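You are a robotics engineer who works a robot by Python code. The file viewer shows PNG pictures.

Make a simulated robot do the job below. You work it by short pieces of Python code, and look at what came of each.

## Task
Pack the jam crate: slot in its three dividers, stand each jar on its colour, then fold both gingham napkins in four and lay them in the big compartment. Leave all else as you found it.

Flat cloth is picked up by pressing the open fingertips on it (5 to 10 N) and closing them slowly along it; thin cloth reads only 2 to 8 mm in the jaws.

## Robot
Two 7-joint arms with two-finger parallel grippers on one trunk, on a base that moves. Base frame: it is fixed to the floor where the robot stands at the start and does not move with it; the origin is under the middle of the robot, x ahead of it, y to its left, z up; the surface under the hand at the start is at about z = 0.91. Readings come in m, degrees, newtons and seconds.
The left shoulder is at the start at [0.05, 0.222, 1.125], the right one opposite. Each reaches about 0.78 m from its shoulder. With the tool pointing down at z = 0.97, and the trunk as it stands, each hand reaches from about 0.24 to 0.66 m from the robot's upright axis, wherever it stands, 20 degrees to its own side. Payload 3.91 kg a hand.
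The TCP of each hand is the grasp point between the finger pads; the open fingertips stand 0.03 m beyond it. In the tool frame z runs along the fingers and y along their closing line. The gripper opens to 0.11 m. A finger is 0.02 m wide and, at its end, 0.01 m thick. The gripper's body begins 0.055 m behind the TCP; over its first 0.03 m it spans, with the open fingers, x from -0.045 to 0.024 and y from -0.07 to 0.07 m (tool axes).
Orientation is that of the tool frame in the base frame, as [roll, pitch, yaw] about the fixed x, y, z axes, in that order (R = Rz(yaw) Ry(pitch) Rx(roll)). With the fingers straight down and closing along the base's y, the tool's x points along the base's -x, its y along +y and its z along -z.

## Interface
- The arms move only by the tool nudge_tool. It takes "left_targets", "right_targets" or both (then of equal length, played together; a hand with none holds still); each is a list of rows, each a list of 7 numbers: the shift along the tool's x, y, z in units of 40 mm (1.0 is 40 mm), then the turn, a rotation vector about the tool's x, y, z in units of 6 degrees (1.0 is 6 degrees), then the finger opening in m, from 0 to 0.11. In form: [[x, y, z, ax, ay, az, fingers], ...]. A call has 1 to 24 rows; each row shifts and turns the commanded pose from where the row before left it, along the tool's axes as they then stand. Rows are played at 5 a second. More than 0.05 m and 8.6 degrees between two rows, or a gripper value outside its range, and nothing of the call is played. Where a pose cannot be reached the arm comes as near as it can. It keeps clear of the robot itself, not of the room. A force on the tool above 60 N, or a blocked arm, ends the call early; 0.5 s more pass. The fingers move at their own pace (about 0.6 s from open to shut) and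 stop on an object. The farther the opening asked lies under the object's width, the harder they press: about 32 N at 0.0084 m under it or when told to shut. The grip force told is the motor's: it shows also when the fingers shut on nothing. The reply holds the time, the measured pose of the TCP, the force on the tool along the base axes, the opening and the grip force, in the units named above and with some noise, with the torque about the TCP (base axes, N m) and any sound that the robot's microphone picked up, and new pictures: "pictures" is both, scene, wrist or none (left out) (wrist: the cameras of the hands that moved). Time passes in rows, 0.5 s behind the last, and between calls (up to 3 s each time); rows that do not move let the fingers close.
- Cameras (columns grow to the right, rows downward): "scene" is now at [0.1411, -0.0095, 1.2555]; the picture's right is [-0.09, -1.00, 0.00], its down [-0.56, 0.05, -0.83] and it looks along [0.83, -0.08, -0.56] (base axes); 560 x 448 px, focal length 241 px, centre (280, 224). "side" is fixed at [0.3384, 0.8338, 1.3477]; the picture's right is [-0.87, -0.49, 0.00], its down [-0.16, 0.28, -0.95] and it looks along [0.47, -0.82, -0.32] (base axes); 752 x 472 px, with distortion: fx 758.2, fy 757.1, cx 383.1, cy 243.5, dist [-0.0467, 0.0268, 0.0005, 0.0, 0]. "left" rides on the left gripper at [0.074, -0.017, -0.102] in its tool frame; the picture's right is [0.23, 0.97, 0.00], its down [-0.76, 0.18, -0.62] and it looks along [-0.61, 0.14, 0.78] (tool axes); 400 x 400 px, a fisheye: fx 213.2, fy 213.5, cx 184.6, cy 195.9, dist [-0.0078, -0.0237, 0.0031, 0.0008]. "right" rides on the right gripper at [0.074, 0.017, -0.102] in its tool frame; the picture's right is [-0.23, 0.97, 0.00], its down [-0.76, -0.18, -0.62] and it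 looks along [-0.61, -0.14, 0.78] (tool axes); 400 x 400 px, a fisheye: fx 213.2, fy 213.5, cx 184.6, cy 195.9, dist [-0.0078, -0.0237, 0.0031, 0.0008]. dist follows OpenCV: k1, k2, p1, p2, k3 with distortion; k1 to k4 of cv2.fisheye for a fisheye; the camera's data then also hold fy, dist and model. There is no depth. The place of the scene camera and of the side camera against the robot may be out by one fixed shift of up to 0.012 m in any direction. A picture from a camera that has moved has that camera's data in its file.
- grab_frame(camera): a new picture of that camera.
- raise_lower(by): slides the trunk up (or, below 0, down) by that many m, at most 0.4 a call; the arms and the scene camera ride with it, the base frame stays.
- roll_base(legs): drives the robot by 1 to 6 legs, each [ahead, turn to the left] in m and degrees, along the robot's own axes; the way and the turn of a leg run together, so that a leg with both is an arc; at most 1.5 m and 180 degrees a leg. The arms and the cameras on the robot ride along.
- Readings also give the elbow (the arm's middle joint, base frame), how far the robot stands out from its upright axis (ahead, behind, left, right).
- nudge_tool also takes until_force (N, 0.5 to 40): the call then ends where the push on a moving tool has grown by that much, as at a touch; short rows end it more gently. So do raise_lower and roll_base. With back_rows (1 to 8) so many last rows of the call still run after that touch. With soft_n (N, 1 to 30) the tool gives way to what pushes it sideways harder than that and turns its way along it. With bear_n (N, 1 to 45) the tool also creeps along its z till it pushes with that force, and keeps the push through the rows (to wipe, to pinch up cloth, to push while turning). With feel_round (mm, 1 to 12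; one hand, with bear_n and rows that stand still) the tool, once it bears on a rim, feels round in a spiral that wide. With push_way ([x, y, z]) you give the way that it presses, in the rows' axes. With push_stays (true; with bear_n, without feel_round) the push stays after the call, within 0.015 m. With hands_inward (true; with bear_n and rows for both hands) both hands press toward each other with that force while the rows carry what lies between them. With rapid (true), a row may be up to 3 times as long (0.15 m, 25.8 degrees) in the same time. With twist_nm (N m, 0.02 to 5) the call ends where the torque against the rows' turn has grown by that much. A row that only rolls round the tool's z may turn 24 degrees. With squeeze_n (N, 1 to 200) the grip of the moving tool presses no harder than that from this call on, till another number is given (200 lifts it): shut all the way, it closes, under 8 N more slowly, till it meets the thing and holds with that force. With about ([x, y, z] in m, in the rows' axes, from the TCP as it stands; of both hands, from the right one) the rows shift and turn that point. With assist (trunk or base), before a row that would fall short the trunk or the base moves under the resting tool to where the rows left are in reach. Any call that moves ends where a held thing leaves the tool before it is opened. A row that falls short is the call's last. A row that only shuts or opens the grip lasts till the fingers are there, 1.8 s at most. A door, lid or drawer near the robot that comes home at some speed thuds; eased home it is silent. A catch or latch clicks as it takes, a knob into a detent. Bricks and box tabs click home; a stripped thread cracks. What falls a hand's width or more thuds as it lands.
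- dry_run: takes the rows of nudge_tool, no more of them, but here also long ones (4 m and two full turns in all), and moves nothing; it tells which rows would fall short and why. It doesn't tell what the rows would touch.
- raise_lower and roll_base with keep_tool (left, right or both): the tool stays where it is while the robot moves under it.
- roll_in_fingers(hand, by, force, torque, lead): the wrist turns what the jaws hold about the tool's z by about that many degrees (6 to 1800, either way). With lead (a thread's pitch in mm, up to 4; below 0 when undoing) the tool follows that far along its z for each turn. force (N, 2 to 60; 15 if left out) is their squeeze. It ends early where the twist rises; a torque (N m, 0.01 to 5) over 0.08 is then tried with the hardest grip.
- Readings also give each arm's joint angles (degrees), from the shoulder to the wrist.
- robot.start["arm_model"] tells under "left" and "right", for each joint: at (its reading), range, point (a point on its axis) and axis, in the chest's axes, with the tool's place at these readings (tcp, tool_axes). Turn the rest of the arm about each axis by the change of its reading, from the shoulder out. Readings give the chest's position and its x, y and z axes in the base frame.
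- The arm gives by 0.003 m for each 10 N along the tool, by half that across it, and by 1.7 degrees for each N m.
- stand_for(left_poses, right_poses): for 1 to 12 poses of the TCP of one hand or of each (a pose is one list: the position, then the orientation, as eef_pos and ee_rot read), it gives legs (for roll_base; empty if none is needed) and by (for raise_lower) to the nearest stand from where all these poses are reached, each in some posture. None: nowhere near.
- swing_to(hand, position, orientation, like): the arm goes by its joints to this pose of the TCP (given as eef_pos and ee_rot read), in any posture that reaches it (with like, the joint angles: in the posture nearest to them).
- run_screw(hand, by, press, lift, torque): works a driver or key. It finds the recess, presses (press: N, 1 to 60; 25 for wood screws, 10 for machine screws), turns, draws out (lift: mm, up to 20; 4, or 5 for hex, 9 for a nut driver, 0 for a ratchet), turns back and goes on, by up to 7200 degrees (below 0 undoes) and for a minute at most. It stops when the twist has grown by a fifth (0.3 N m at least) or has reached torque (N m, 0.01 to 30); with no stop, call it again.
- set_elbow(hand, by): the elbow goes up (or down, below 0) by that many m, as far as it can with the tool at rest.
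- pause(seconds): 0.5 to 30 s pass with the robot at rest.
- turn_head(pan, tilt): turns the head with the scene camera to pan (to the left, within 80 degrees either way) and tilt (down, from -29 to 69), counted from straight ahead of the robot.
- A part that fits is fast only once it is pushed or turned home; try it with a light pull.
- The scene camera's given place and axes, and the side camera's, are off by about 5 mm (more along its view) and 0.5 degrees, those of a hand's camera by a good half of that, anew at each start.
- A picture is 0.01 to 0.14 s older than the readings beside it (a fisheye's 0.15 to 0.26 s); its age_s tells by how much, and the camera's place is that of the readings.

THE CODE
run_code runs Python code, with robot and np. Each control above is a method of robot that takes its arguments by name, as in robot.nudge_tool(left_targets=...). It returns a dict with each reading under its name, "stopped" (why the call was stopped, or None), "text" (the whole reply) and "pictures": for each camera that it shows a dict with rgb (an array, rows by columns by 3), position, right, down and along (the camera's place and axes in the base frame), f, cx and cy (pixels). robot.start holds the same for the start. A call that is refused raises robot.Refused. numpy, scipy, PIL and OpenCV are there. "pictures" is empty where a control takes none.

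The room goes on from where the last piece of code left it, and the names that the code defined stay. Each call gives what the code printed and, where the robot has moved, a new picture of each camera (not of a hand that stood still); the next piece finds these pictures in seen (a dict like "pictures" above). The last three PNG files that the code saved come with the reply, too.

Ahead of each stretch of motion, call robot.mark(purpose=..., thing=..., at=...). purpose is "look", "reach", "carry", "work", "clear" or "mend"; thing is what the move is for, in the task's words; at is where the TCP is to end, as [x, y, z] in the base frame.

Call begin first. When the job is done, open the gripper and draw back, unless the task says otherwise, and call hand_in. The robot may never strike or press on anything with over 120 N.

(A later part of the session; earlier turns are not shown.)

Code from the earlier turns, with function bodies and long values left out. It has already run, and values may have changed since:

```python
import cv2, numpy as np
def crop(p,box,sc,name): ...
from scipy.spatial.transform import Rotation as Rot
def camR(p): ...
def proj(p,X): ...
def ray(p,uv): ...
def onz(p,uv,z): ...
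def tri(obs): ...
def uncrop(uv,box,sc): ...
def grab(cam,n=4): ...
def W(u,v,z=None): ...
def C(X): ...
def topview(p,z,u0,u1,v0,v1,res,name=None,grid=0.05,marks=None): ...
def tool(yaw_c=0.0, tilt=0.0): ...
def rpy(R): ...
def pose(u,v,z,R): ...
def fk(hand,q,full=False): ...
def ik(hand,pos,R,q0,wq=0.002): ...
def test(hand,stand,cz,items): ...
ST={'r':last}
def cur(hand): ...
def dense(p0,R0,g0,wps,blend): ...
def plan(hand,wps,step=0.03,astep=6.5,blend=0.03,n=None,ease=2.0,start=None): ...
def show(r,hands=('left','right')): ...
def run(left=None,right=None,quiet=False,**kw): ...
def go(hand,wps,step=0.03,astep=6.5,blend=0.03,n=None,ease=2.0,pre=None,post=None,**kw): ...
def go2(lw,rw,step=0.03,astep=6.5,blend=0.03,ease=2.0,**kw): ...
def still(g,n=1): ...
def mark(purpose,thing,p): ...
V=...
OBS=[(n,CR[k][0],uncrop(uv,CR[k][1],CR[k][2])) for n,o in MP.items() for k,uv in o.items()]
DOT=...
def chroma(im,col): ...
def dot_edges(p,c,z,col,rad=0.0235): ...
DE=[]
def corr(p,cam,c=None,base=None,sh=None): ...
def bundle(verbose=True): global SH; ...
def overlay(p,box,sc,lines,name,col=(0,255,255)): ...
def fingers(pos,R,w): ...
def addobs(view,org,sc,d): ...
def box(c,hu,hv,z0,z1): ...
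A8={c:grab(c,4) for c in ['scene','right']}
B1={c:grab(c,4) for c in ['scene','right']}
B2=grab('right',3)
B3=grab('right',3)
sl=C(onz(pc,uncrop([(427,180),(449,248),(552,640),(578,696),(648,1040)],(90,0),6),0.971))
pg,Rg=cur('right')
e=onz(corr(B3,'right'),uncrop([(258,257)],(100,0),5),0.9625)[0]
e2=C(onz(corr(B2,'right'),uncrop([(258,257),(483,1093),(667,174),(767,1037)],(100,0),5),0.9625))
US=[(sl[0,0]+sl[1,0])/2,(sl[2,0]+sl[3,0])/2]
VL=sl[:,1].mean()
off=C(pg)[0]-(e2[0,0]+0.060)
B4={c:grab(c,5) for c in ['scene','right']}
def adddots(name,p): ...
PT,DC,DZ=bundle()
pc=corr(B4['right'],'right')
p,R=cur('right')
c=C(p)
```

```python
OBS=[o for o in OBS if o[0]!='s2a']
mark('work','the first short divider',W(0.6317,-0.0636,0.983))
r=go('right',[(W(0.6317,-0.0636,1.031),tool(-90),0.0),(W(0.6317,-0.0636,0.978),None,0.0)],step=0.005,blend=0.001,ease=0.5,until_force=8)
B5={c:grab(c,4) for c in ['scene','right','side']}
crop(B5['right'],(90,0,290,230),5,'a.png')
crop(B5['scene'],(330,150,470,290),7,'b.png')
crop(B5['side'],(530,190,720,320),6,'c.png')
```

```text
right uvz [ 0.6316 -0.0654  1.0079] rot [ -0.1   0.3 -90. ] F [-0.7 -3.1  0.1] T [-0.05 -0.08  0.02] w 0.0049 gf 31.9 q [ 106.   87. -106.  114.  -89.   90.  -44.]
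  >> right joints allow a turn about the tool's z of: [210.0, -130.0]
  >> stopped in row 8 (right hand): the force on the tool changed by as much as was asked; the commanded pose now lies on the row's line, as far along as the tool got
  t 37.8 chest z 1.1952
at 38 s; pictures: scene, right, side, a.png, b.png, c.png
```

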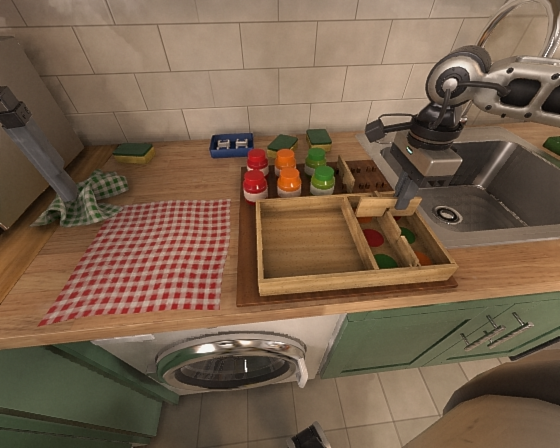

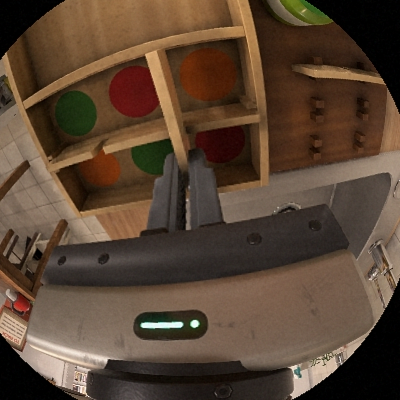

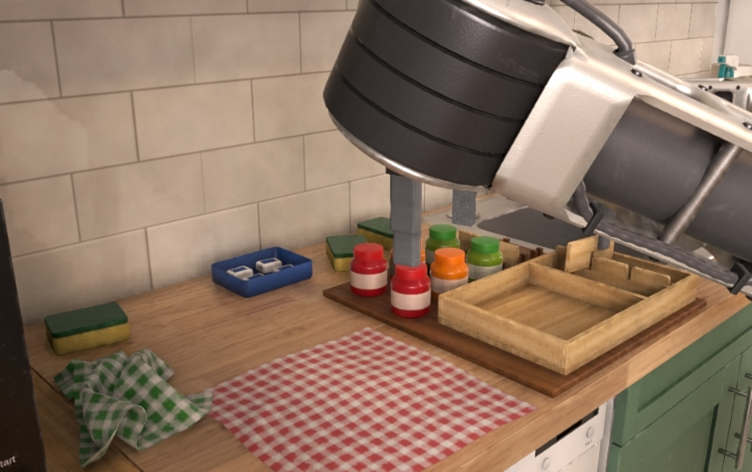

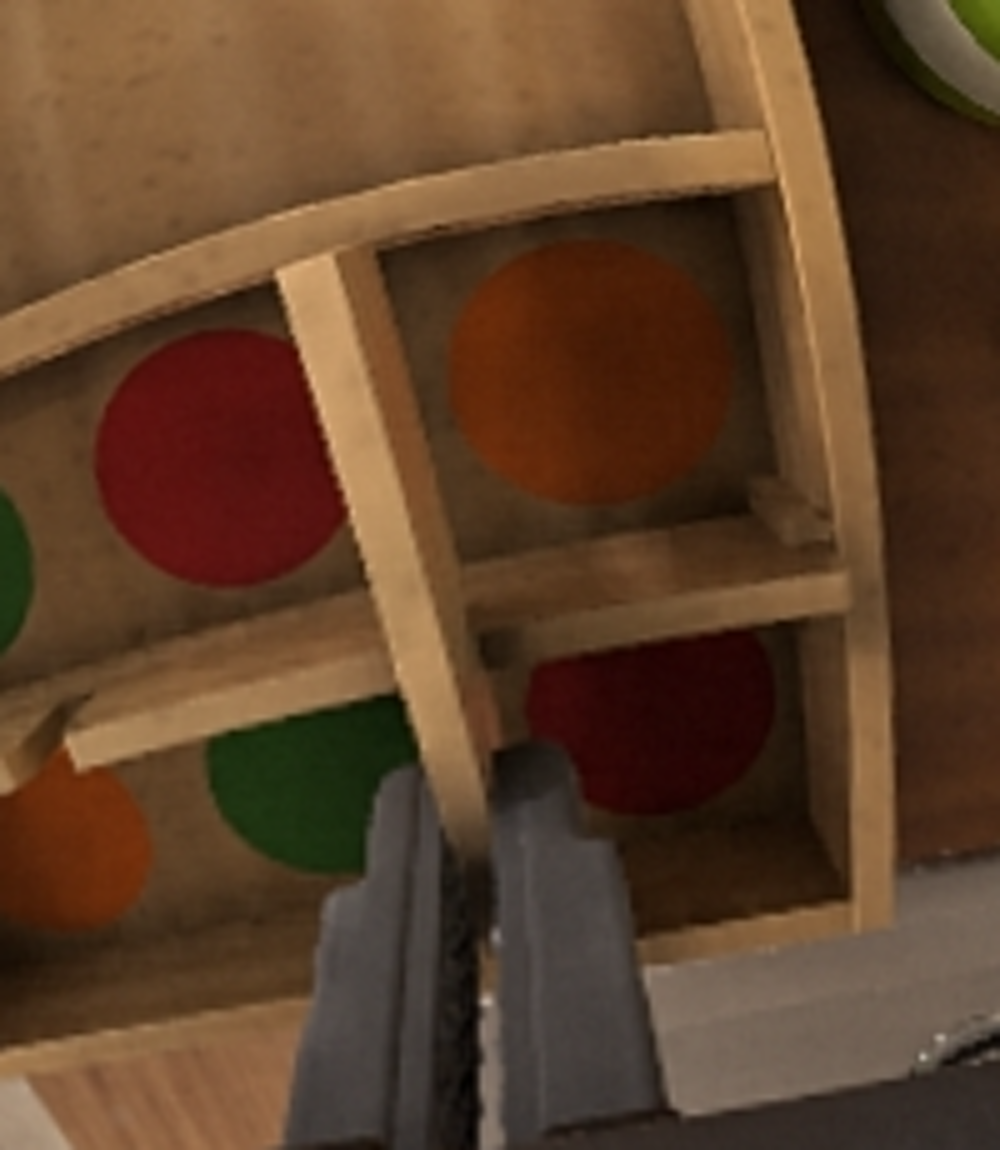

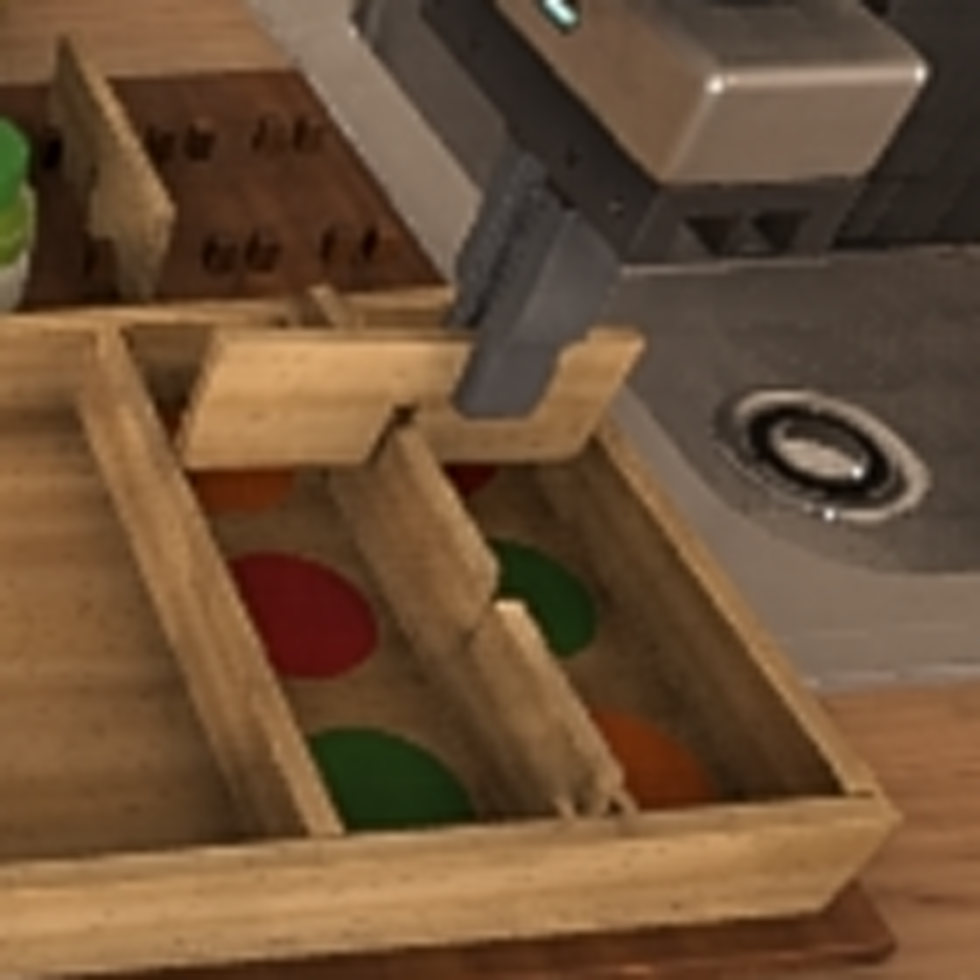

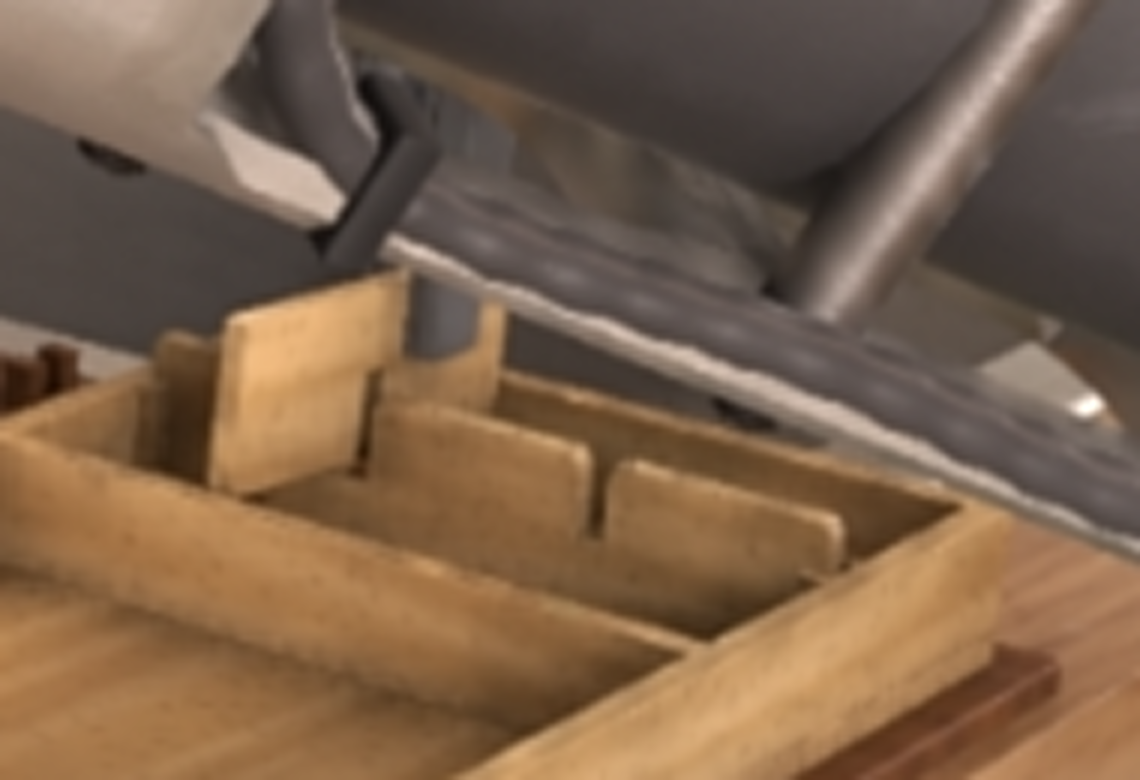

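```python
def onu(p,uv,u):
    d=C(ray(p,uv)); o=C(np.array(p['position'])); return o+d*((u-o[0])/d[:,0])[:,None]
def onv(p,uv,v):
    d=C(ray(p,uv)); o=C(np.array(p['position'])); return o+d*((v-o[1])/d[:,1])[:,None]
print('before',onu(corr(B4['scene'],'scene'),uncrop([(277,348),(866,324),(240,527),(778,495),(523,510)],(330,150),9),0.630))
print('now',onu(corr(B5['scene'],'scene'),uncrop([(217,335),(643,339),(183,467),(578,460)],(330,150),7),0.629))
pc=corr(B5['right'],'right')
print('held end',C(onz(pc,uncrop([(305,262)],(90,0),5),1.000)))
print('long',C(onz(pc,uncrop([(72,752),(490,645),(848,590)],(90,0),5),0.969)))
print('mid wall inner',C(onz(pc,uncrop([(378,245),(773,180),(850,903)],(90,0),5),0.9555)))
pc=corr(B4['right'],'right')
print('long before',C(onz(pc,uncrop([(148,845),(577,733),(947,676)],(90,0),6),0.969)))
print('mid wall inner',C(onz(pc,uncrop([(460,318),(868,246),(970,1000)],(90,0),6),0.9555)))
crop(B5['right'],(130,30,200,80),18,'a.png')
crop(B5['scene'],(345,185,430,230),16,'b.png')
crop(B5['side'],(550,225,630,290),16,'c.png')
```

```text
before [[ 0.63    0.023   1.0228]
 [ 0.63   -0.1001  1.0196]
 [ 0.63    0.0196  0.975 ]
 [ 0.63   -0.1006  0.9739]
 [ 0.63   -0.043   0.9745]]
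now [[ 0.629   0.0178  1.0021]
 [ 0.629  -0.1039  0.9909]
 [ 0.629   0.0161  0.9538]
 [ 0.629  -0.1037  0.9455]]
held end [[0.6314 0.014  1.    ]]
long [[ 0.5727 -0.0427  0.969 ]
 [ 0.6375 -0.0422  0.969 ]
 [ 0.6885 -0.0429  0.969 ]]
mid wall inner [[ 0.6351  0.0157  0.9555]
 [ 0.6899  0.0163  0.9555]
 [ 0.6904 -0.1072  0.9555]]
long before [[ 0.5736 -0.0433  0.969 ]
 [ 0.6371 -0.0425  0.969 ]
 [ 0.688  -0.0435  0.969 ]]
mid wall inner [[ 0.6346  0.016   0.9555]
 [ 0.6894  0.0167  0.9555]
 [ 0.691  -0.1054  0.9555]]
at 38 s; pictures: a.png, b.png, c.png
```

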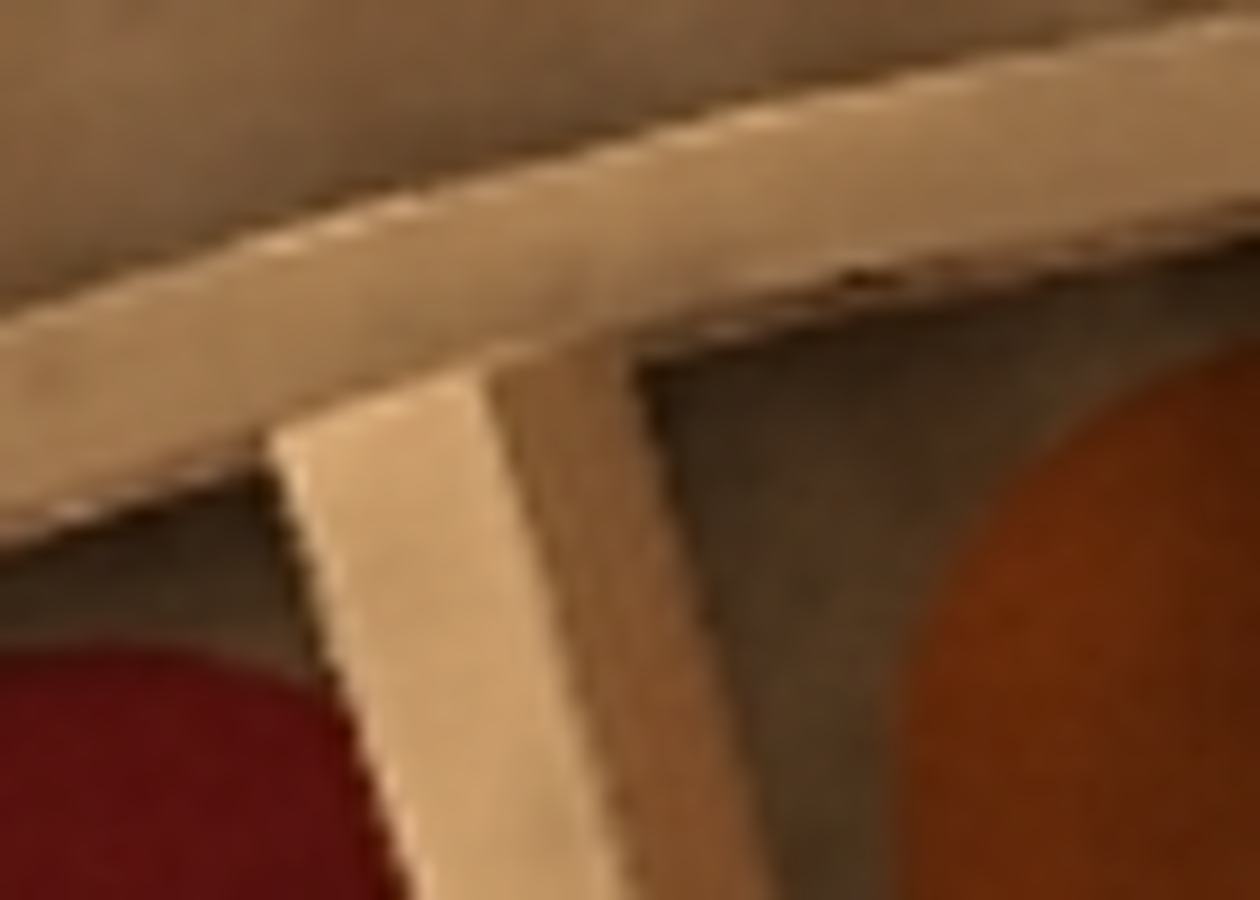

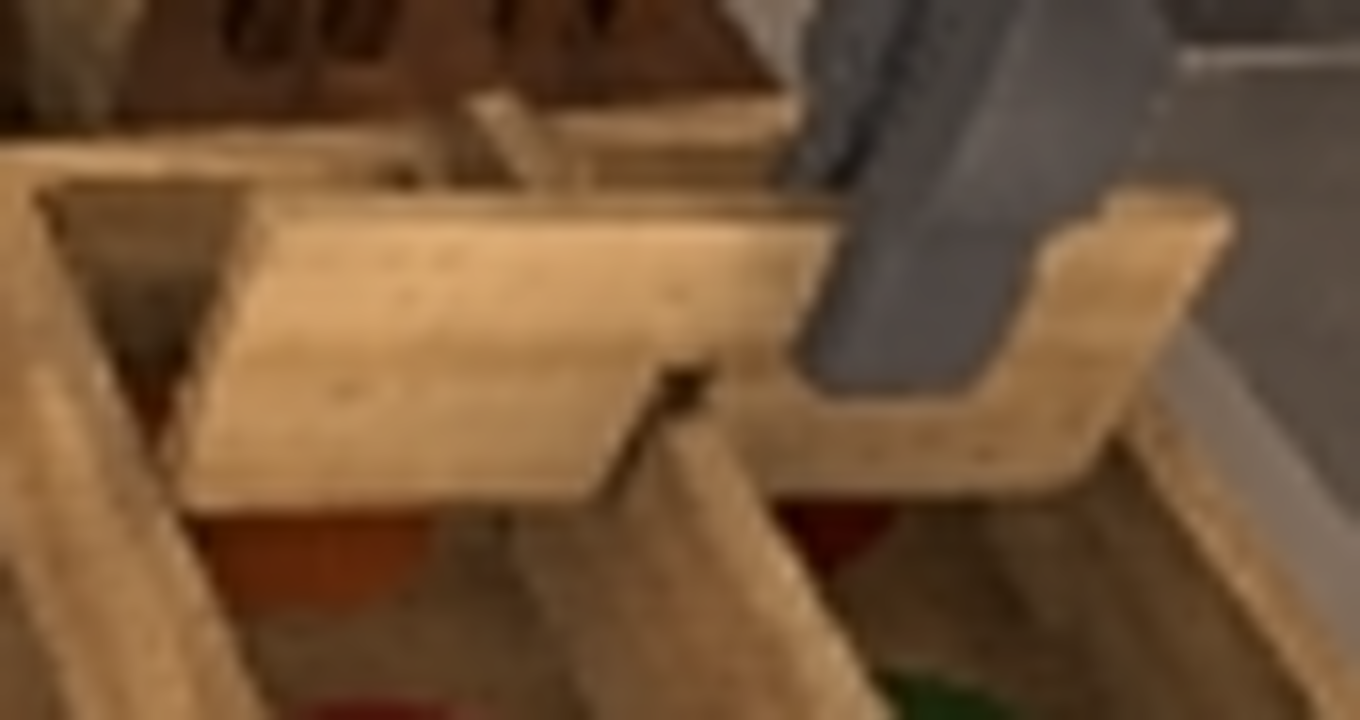

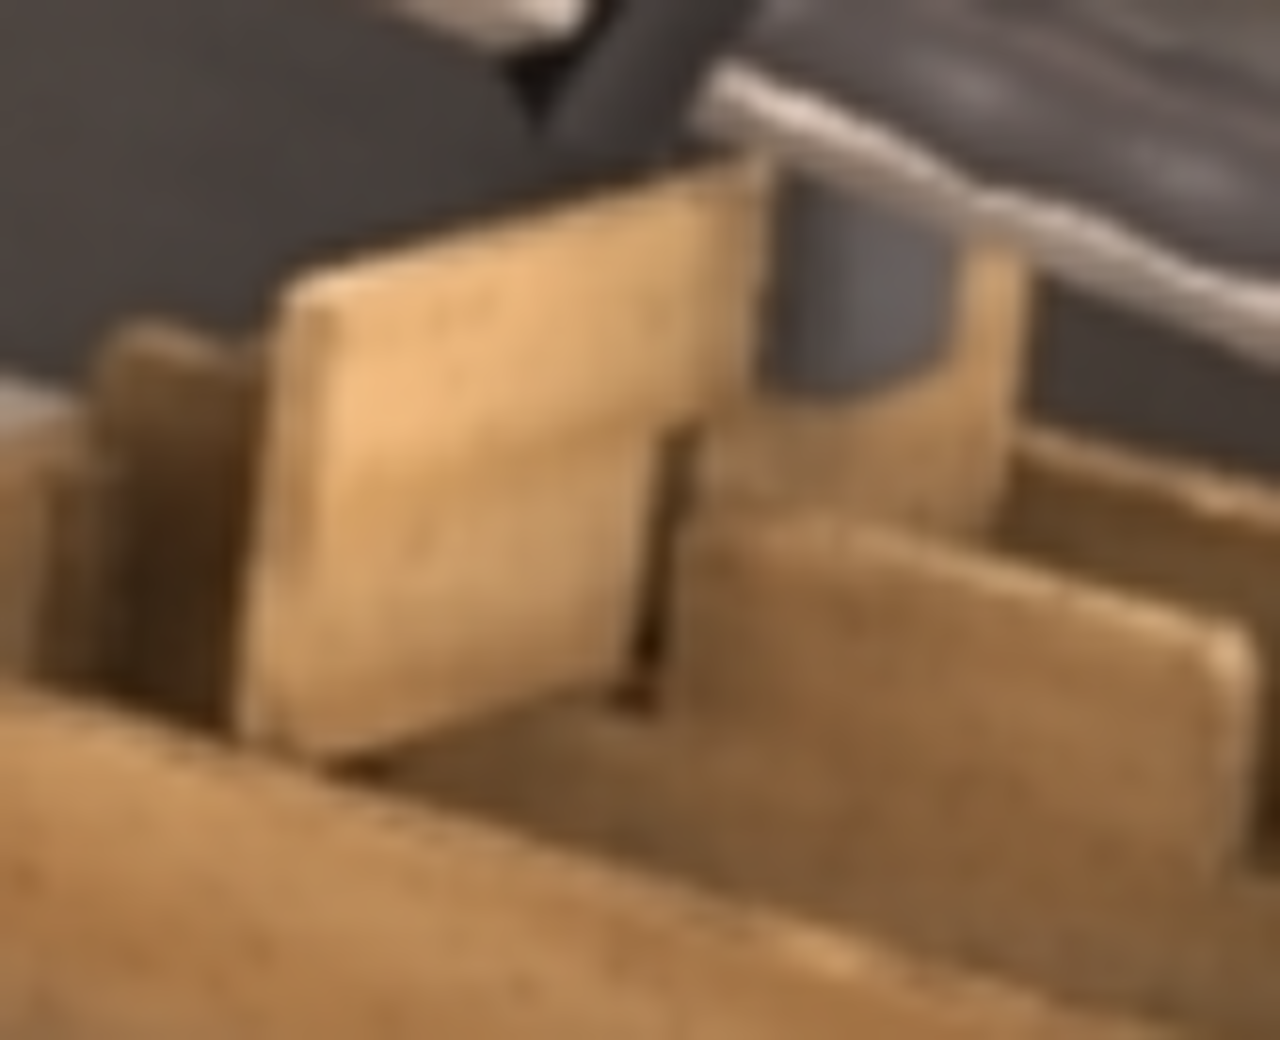

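```python
def rotu(a): return Rot.from_rotvec(W(1,0,0)*np.radians(a)).as_matrix()
Rl=rotu(-3.5)@tool(-90)
mark('mend','the first short divider',W(0.6317,-0.0634,0.984))
rows=plan('right',[(W(0.6317,-0.0636,1.0085),Rl,0.0),(W(0.6317,-0.0634,0.979),None,0.0)],step=0.004,astep=1.3,blend=0.0,ease=0.5,start=(W(0.6317,-0.0636,1.0079),tool(-90),0.0))
r=run(right=rows,until_force=8)
B6={c:grab(c,4) for c in ['scene','right','side']}
crop(B6['right'],(90,0,290,230),5,'a.png')
crop(B6['scene'],(330,150,470,290),7,'b.png')
crop(B6['side'],(530,190,720,320),6,'c.png')
```

```text
right uvz [ 0.6313 -0.0633  0.9825] rot [ -0.8  -3.  -90. ] F [-0.7  0.6  0.8] T [-0.06  0.03  0.13] w 0.0049 gf 32.0 q [ 102.   86. -107.  115.  -94.   87.  -41.]
  >> right joints allow a turn about the tool's z of: [210.0, -130.0]
  >> stopped in row 11 (right hand): the force on the tool changed by as much as was asked; the commanded pose now lies on the row's line, as far along as the tool got
  t 40.7 chest z 1.1952
at 41 s; pictures: scene, right, side, a.png, b.png, c.png
```

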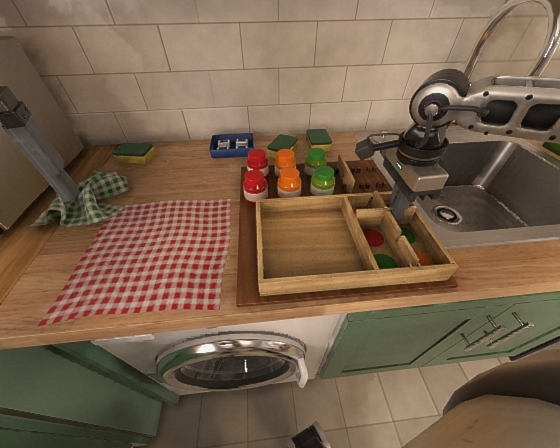

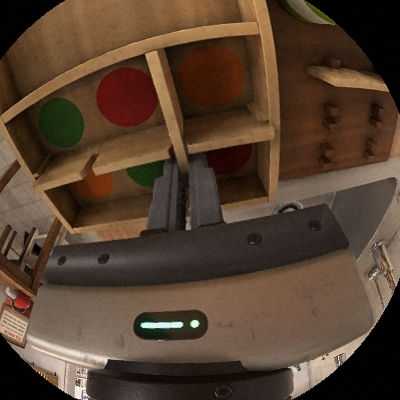

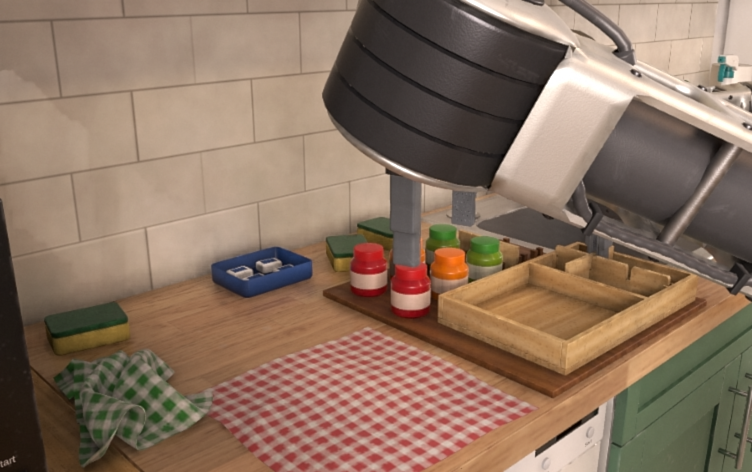

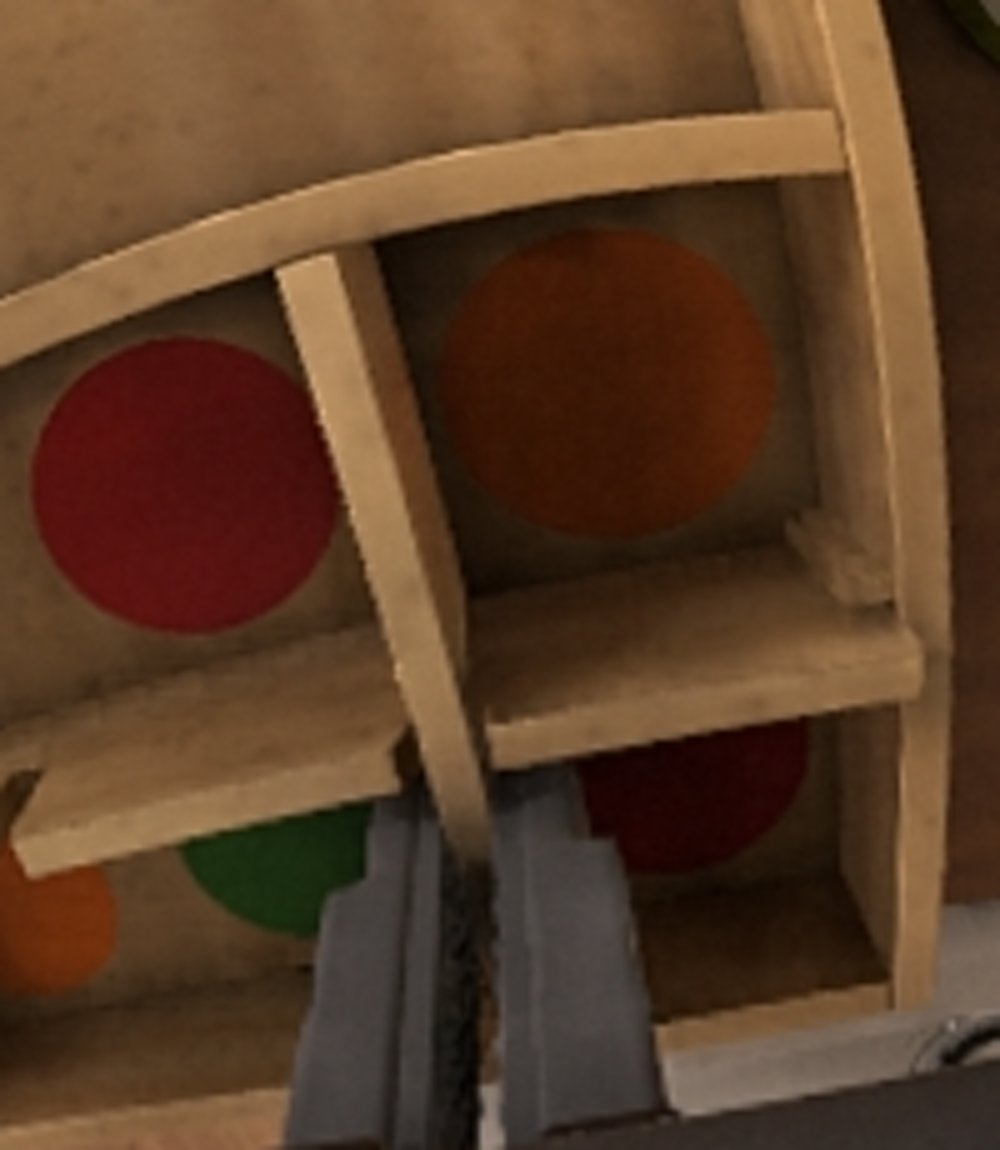

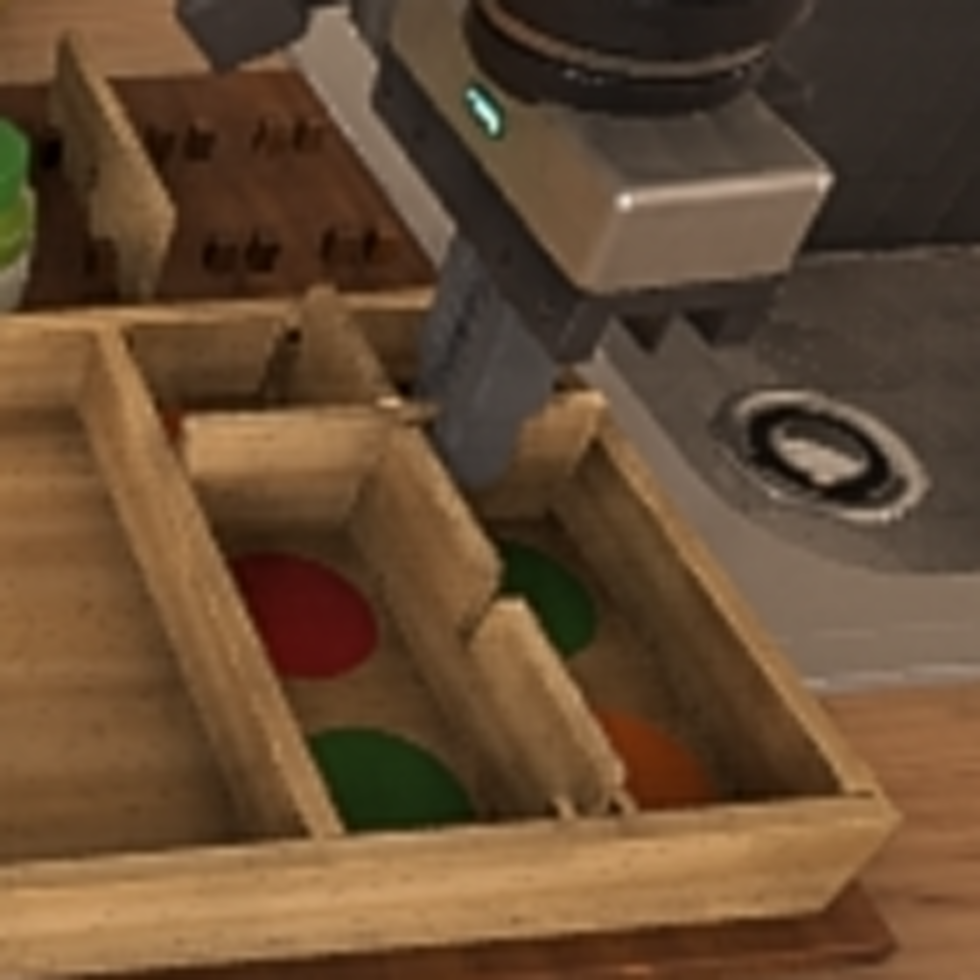

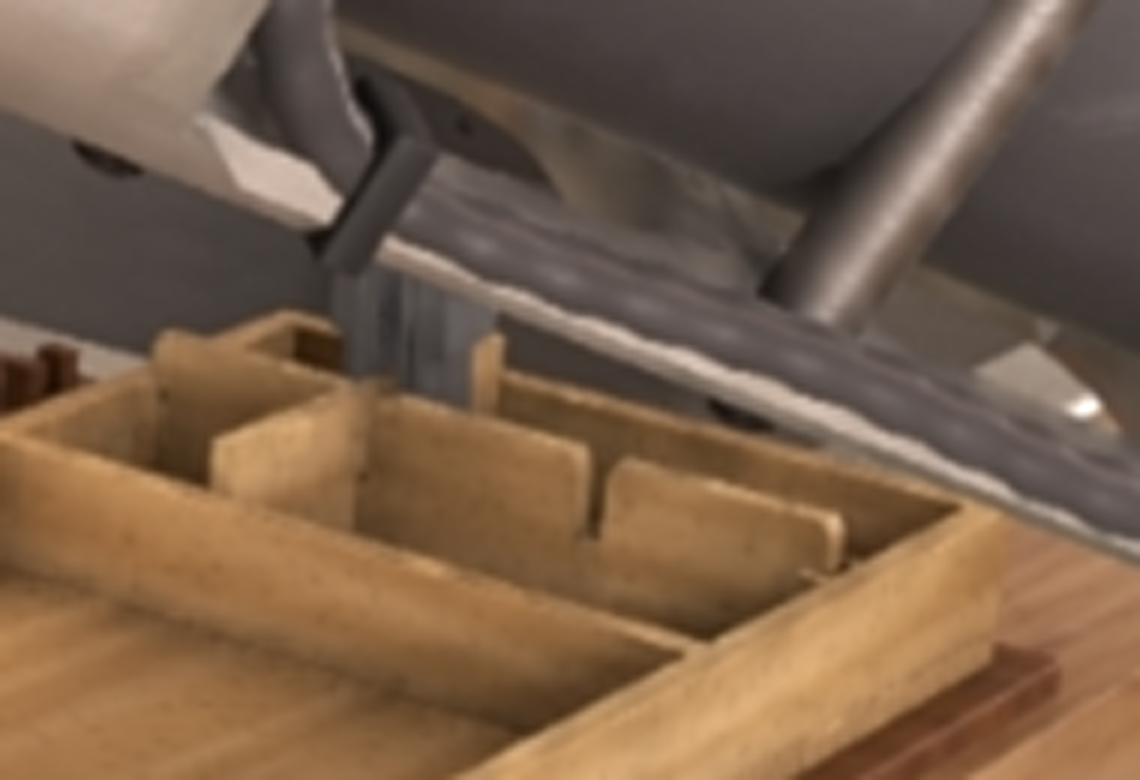

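```python
mark('clear','the first short divider',W(0.6315,-0.0625,1.03))
r=run(right=still(0.024,1),quiet=True)
g=W(0.8204,-0.0132,0.9745)
r=go('right',[(W(0.6315,-0.0625,1.028),None,0.024)],step=0.028,ease=1.0,quiet=True)
B7={c:grab(c,3) for c in ['scene','right']}
mark('reach','the second short divider',g)
r=go('right',[(W(0.72,-0.04,1.04),tool(-45),0.026),(W(0.8204,-0.0132,1.028),tool(0),0.026),(g,tool(0),0.026)],step=0.028,astep=7.5,blend=[0.04,0.015],ease=1.5)
B8=grab('right',3)
r=run(right=still(0.0,1))
B9=grab('right',3)
pg,Rg=cur('right')
crop(B7['right'],(60,0,300,230),5,'a.png'); crop(B9,(100,0,300,230),5,'b.png')
```

```text
right uvz [ 0.8208 -0.0134  0.9744] rot [ 0.3 -0.4 -0.3] F [ 0.  -0.7  0.6] T [ 0.16 -0.16  0.01] w 0.0238 gf 0.1 q [  92.   50. -100.   58.  -84.   82. -153.]
  >> right joints allow a turn about the tool's z of: [320.0, -20.0]
  t 45.9 chest z 1.1957
right uvz [ 0.8209 -0.0136  0.9743] rot [ 0.2 -0.4 -0.3] F [ 0.4 -1.7  1.1] T [ 0.18 -0.1   0.03] w 0.0049 gf 31.9 q [  92.   50. -100.   58.  -84.   82. -153.]
  >> right joints allow a turn about the tool's z of: [320.0, -20.0]
  t 46.4 chest z 1.1957
at 46 s; pictures: scene, right, side, a.png, b.png
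```

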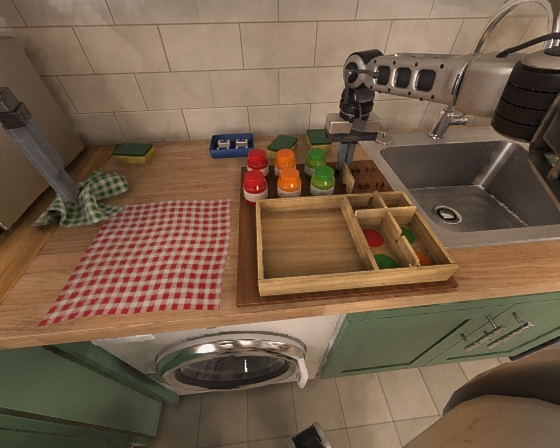

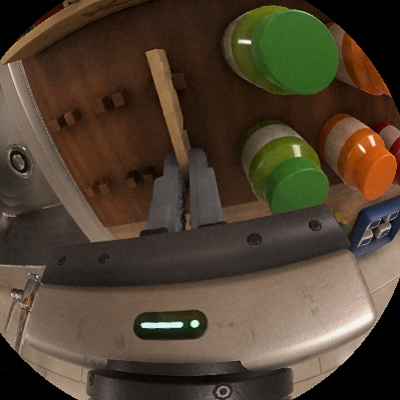

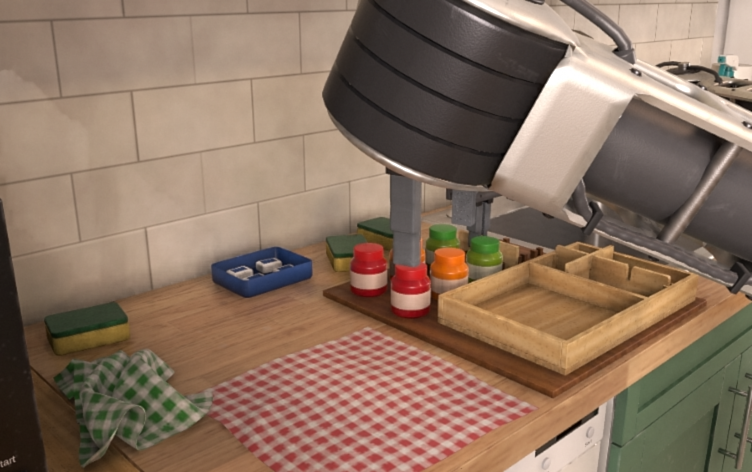

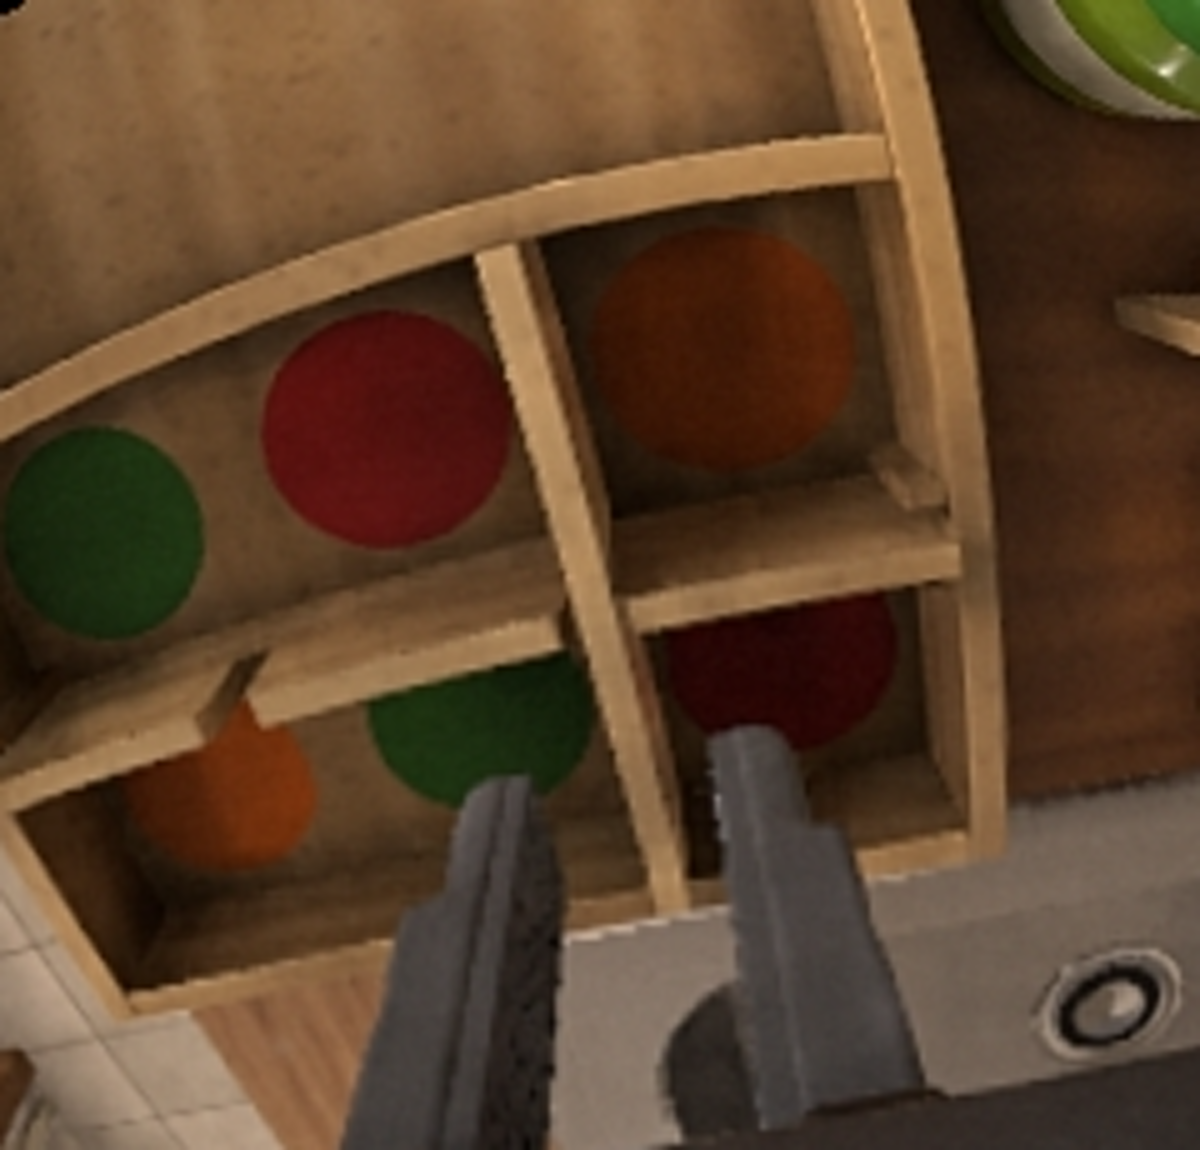

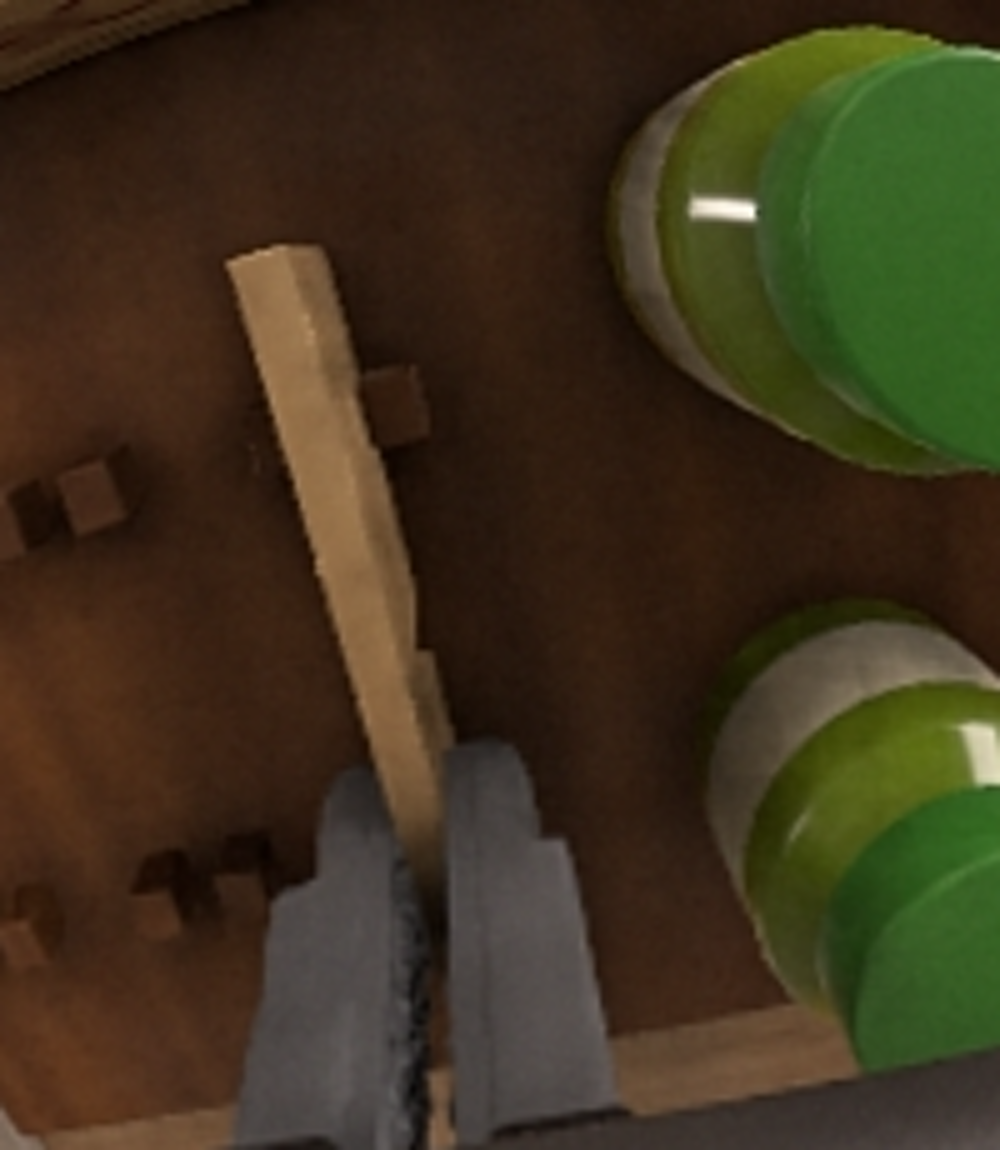

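```python
mark('carry','the second short divider',W(0.5676,-0.0653,0.983))
r=go('right',[(W(0.8209,-0.0136,1.056),tool(-1),0.0),(W(0.5676,-0.0653,1.054),tool(-90),0.0),(W(0.5676,-0.0653,1.034),tool(-90),0.0)],step=0.03,astep=7.5,blend=[0.02,0.008])
B10={c:grab(c,5) for c in ['scene','right','side']}
crop(B10['right'],(90,0,290,230),6,'a.png')
crop(B10['scene'],(330,160,470,300),9,'b.png')
crop(B10['side'],(560,200,720,320),8,'c.png')
```

```text
right uvz [ 0.5675 -0.0653  1.0348] rot [ -0.3  -0.1 -90. ] F [-0.9  0.2 -0.8] T [ 0.03 -0.06  0.13] w 0.0049 gf 31.7 q [105.  97. -97. 129. -87.  97. -38.]
  >> right joints allow a turn about the tool's z of: [210.0, -130.0]
  t 50.3 chest z 1.195
at 50 s; pictures: scene, right, side, a.png, b.png, c.png
```

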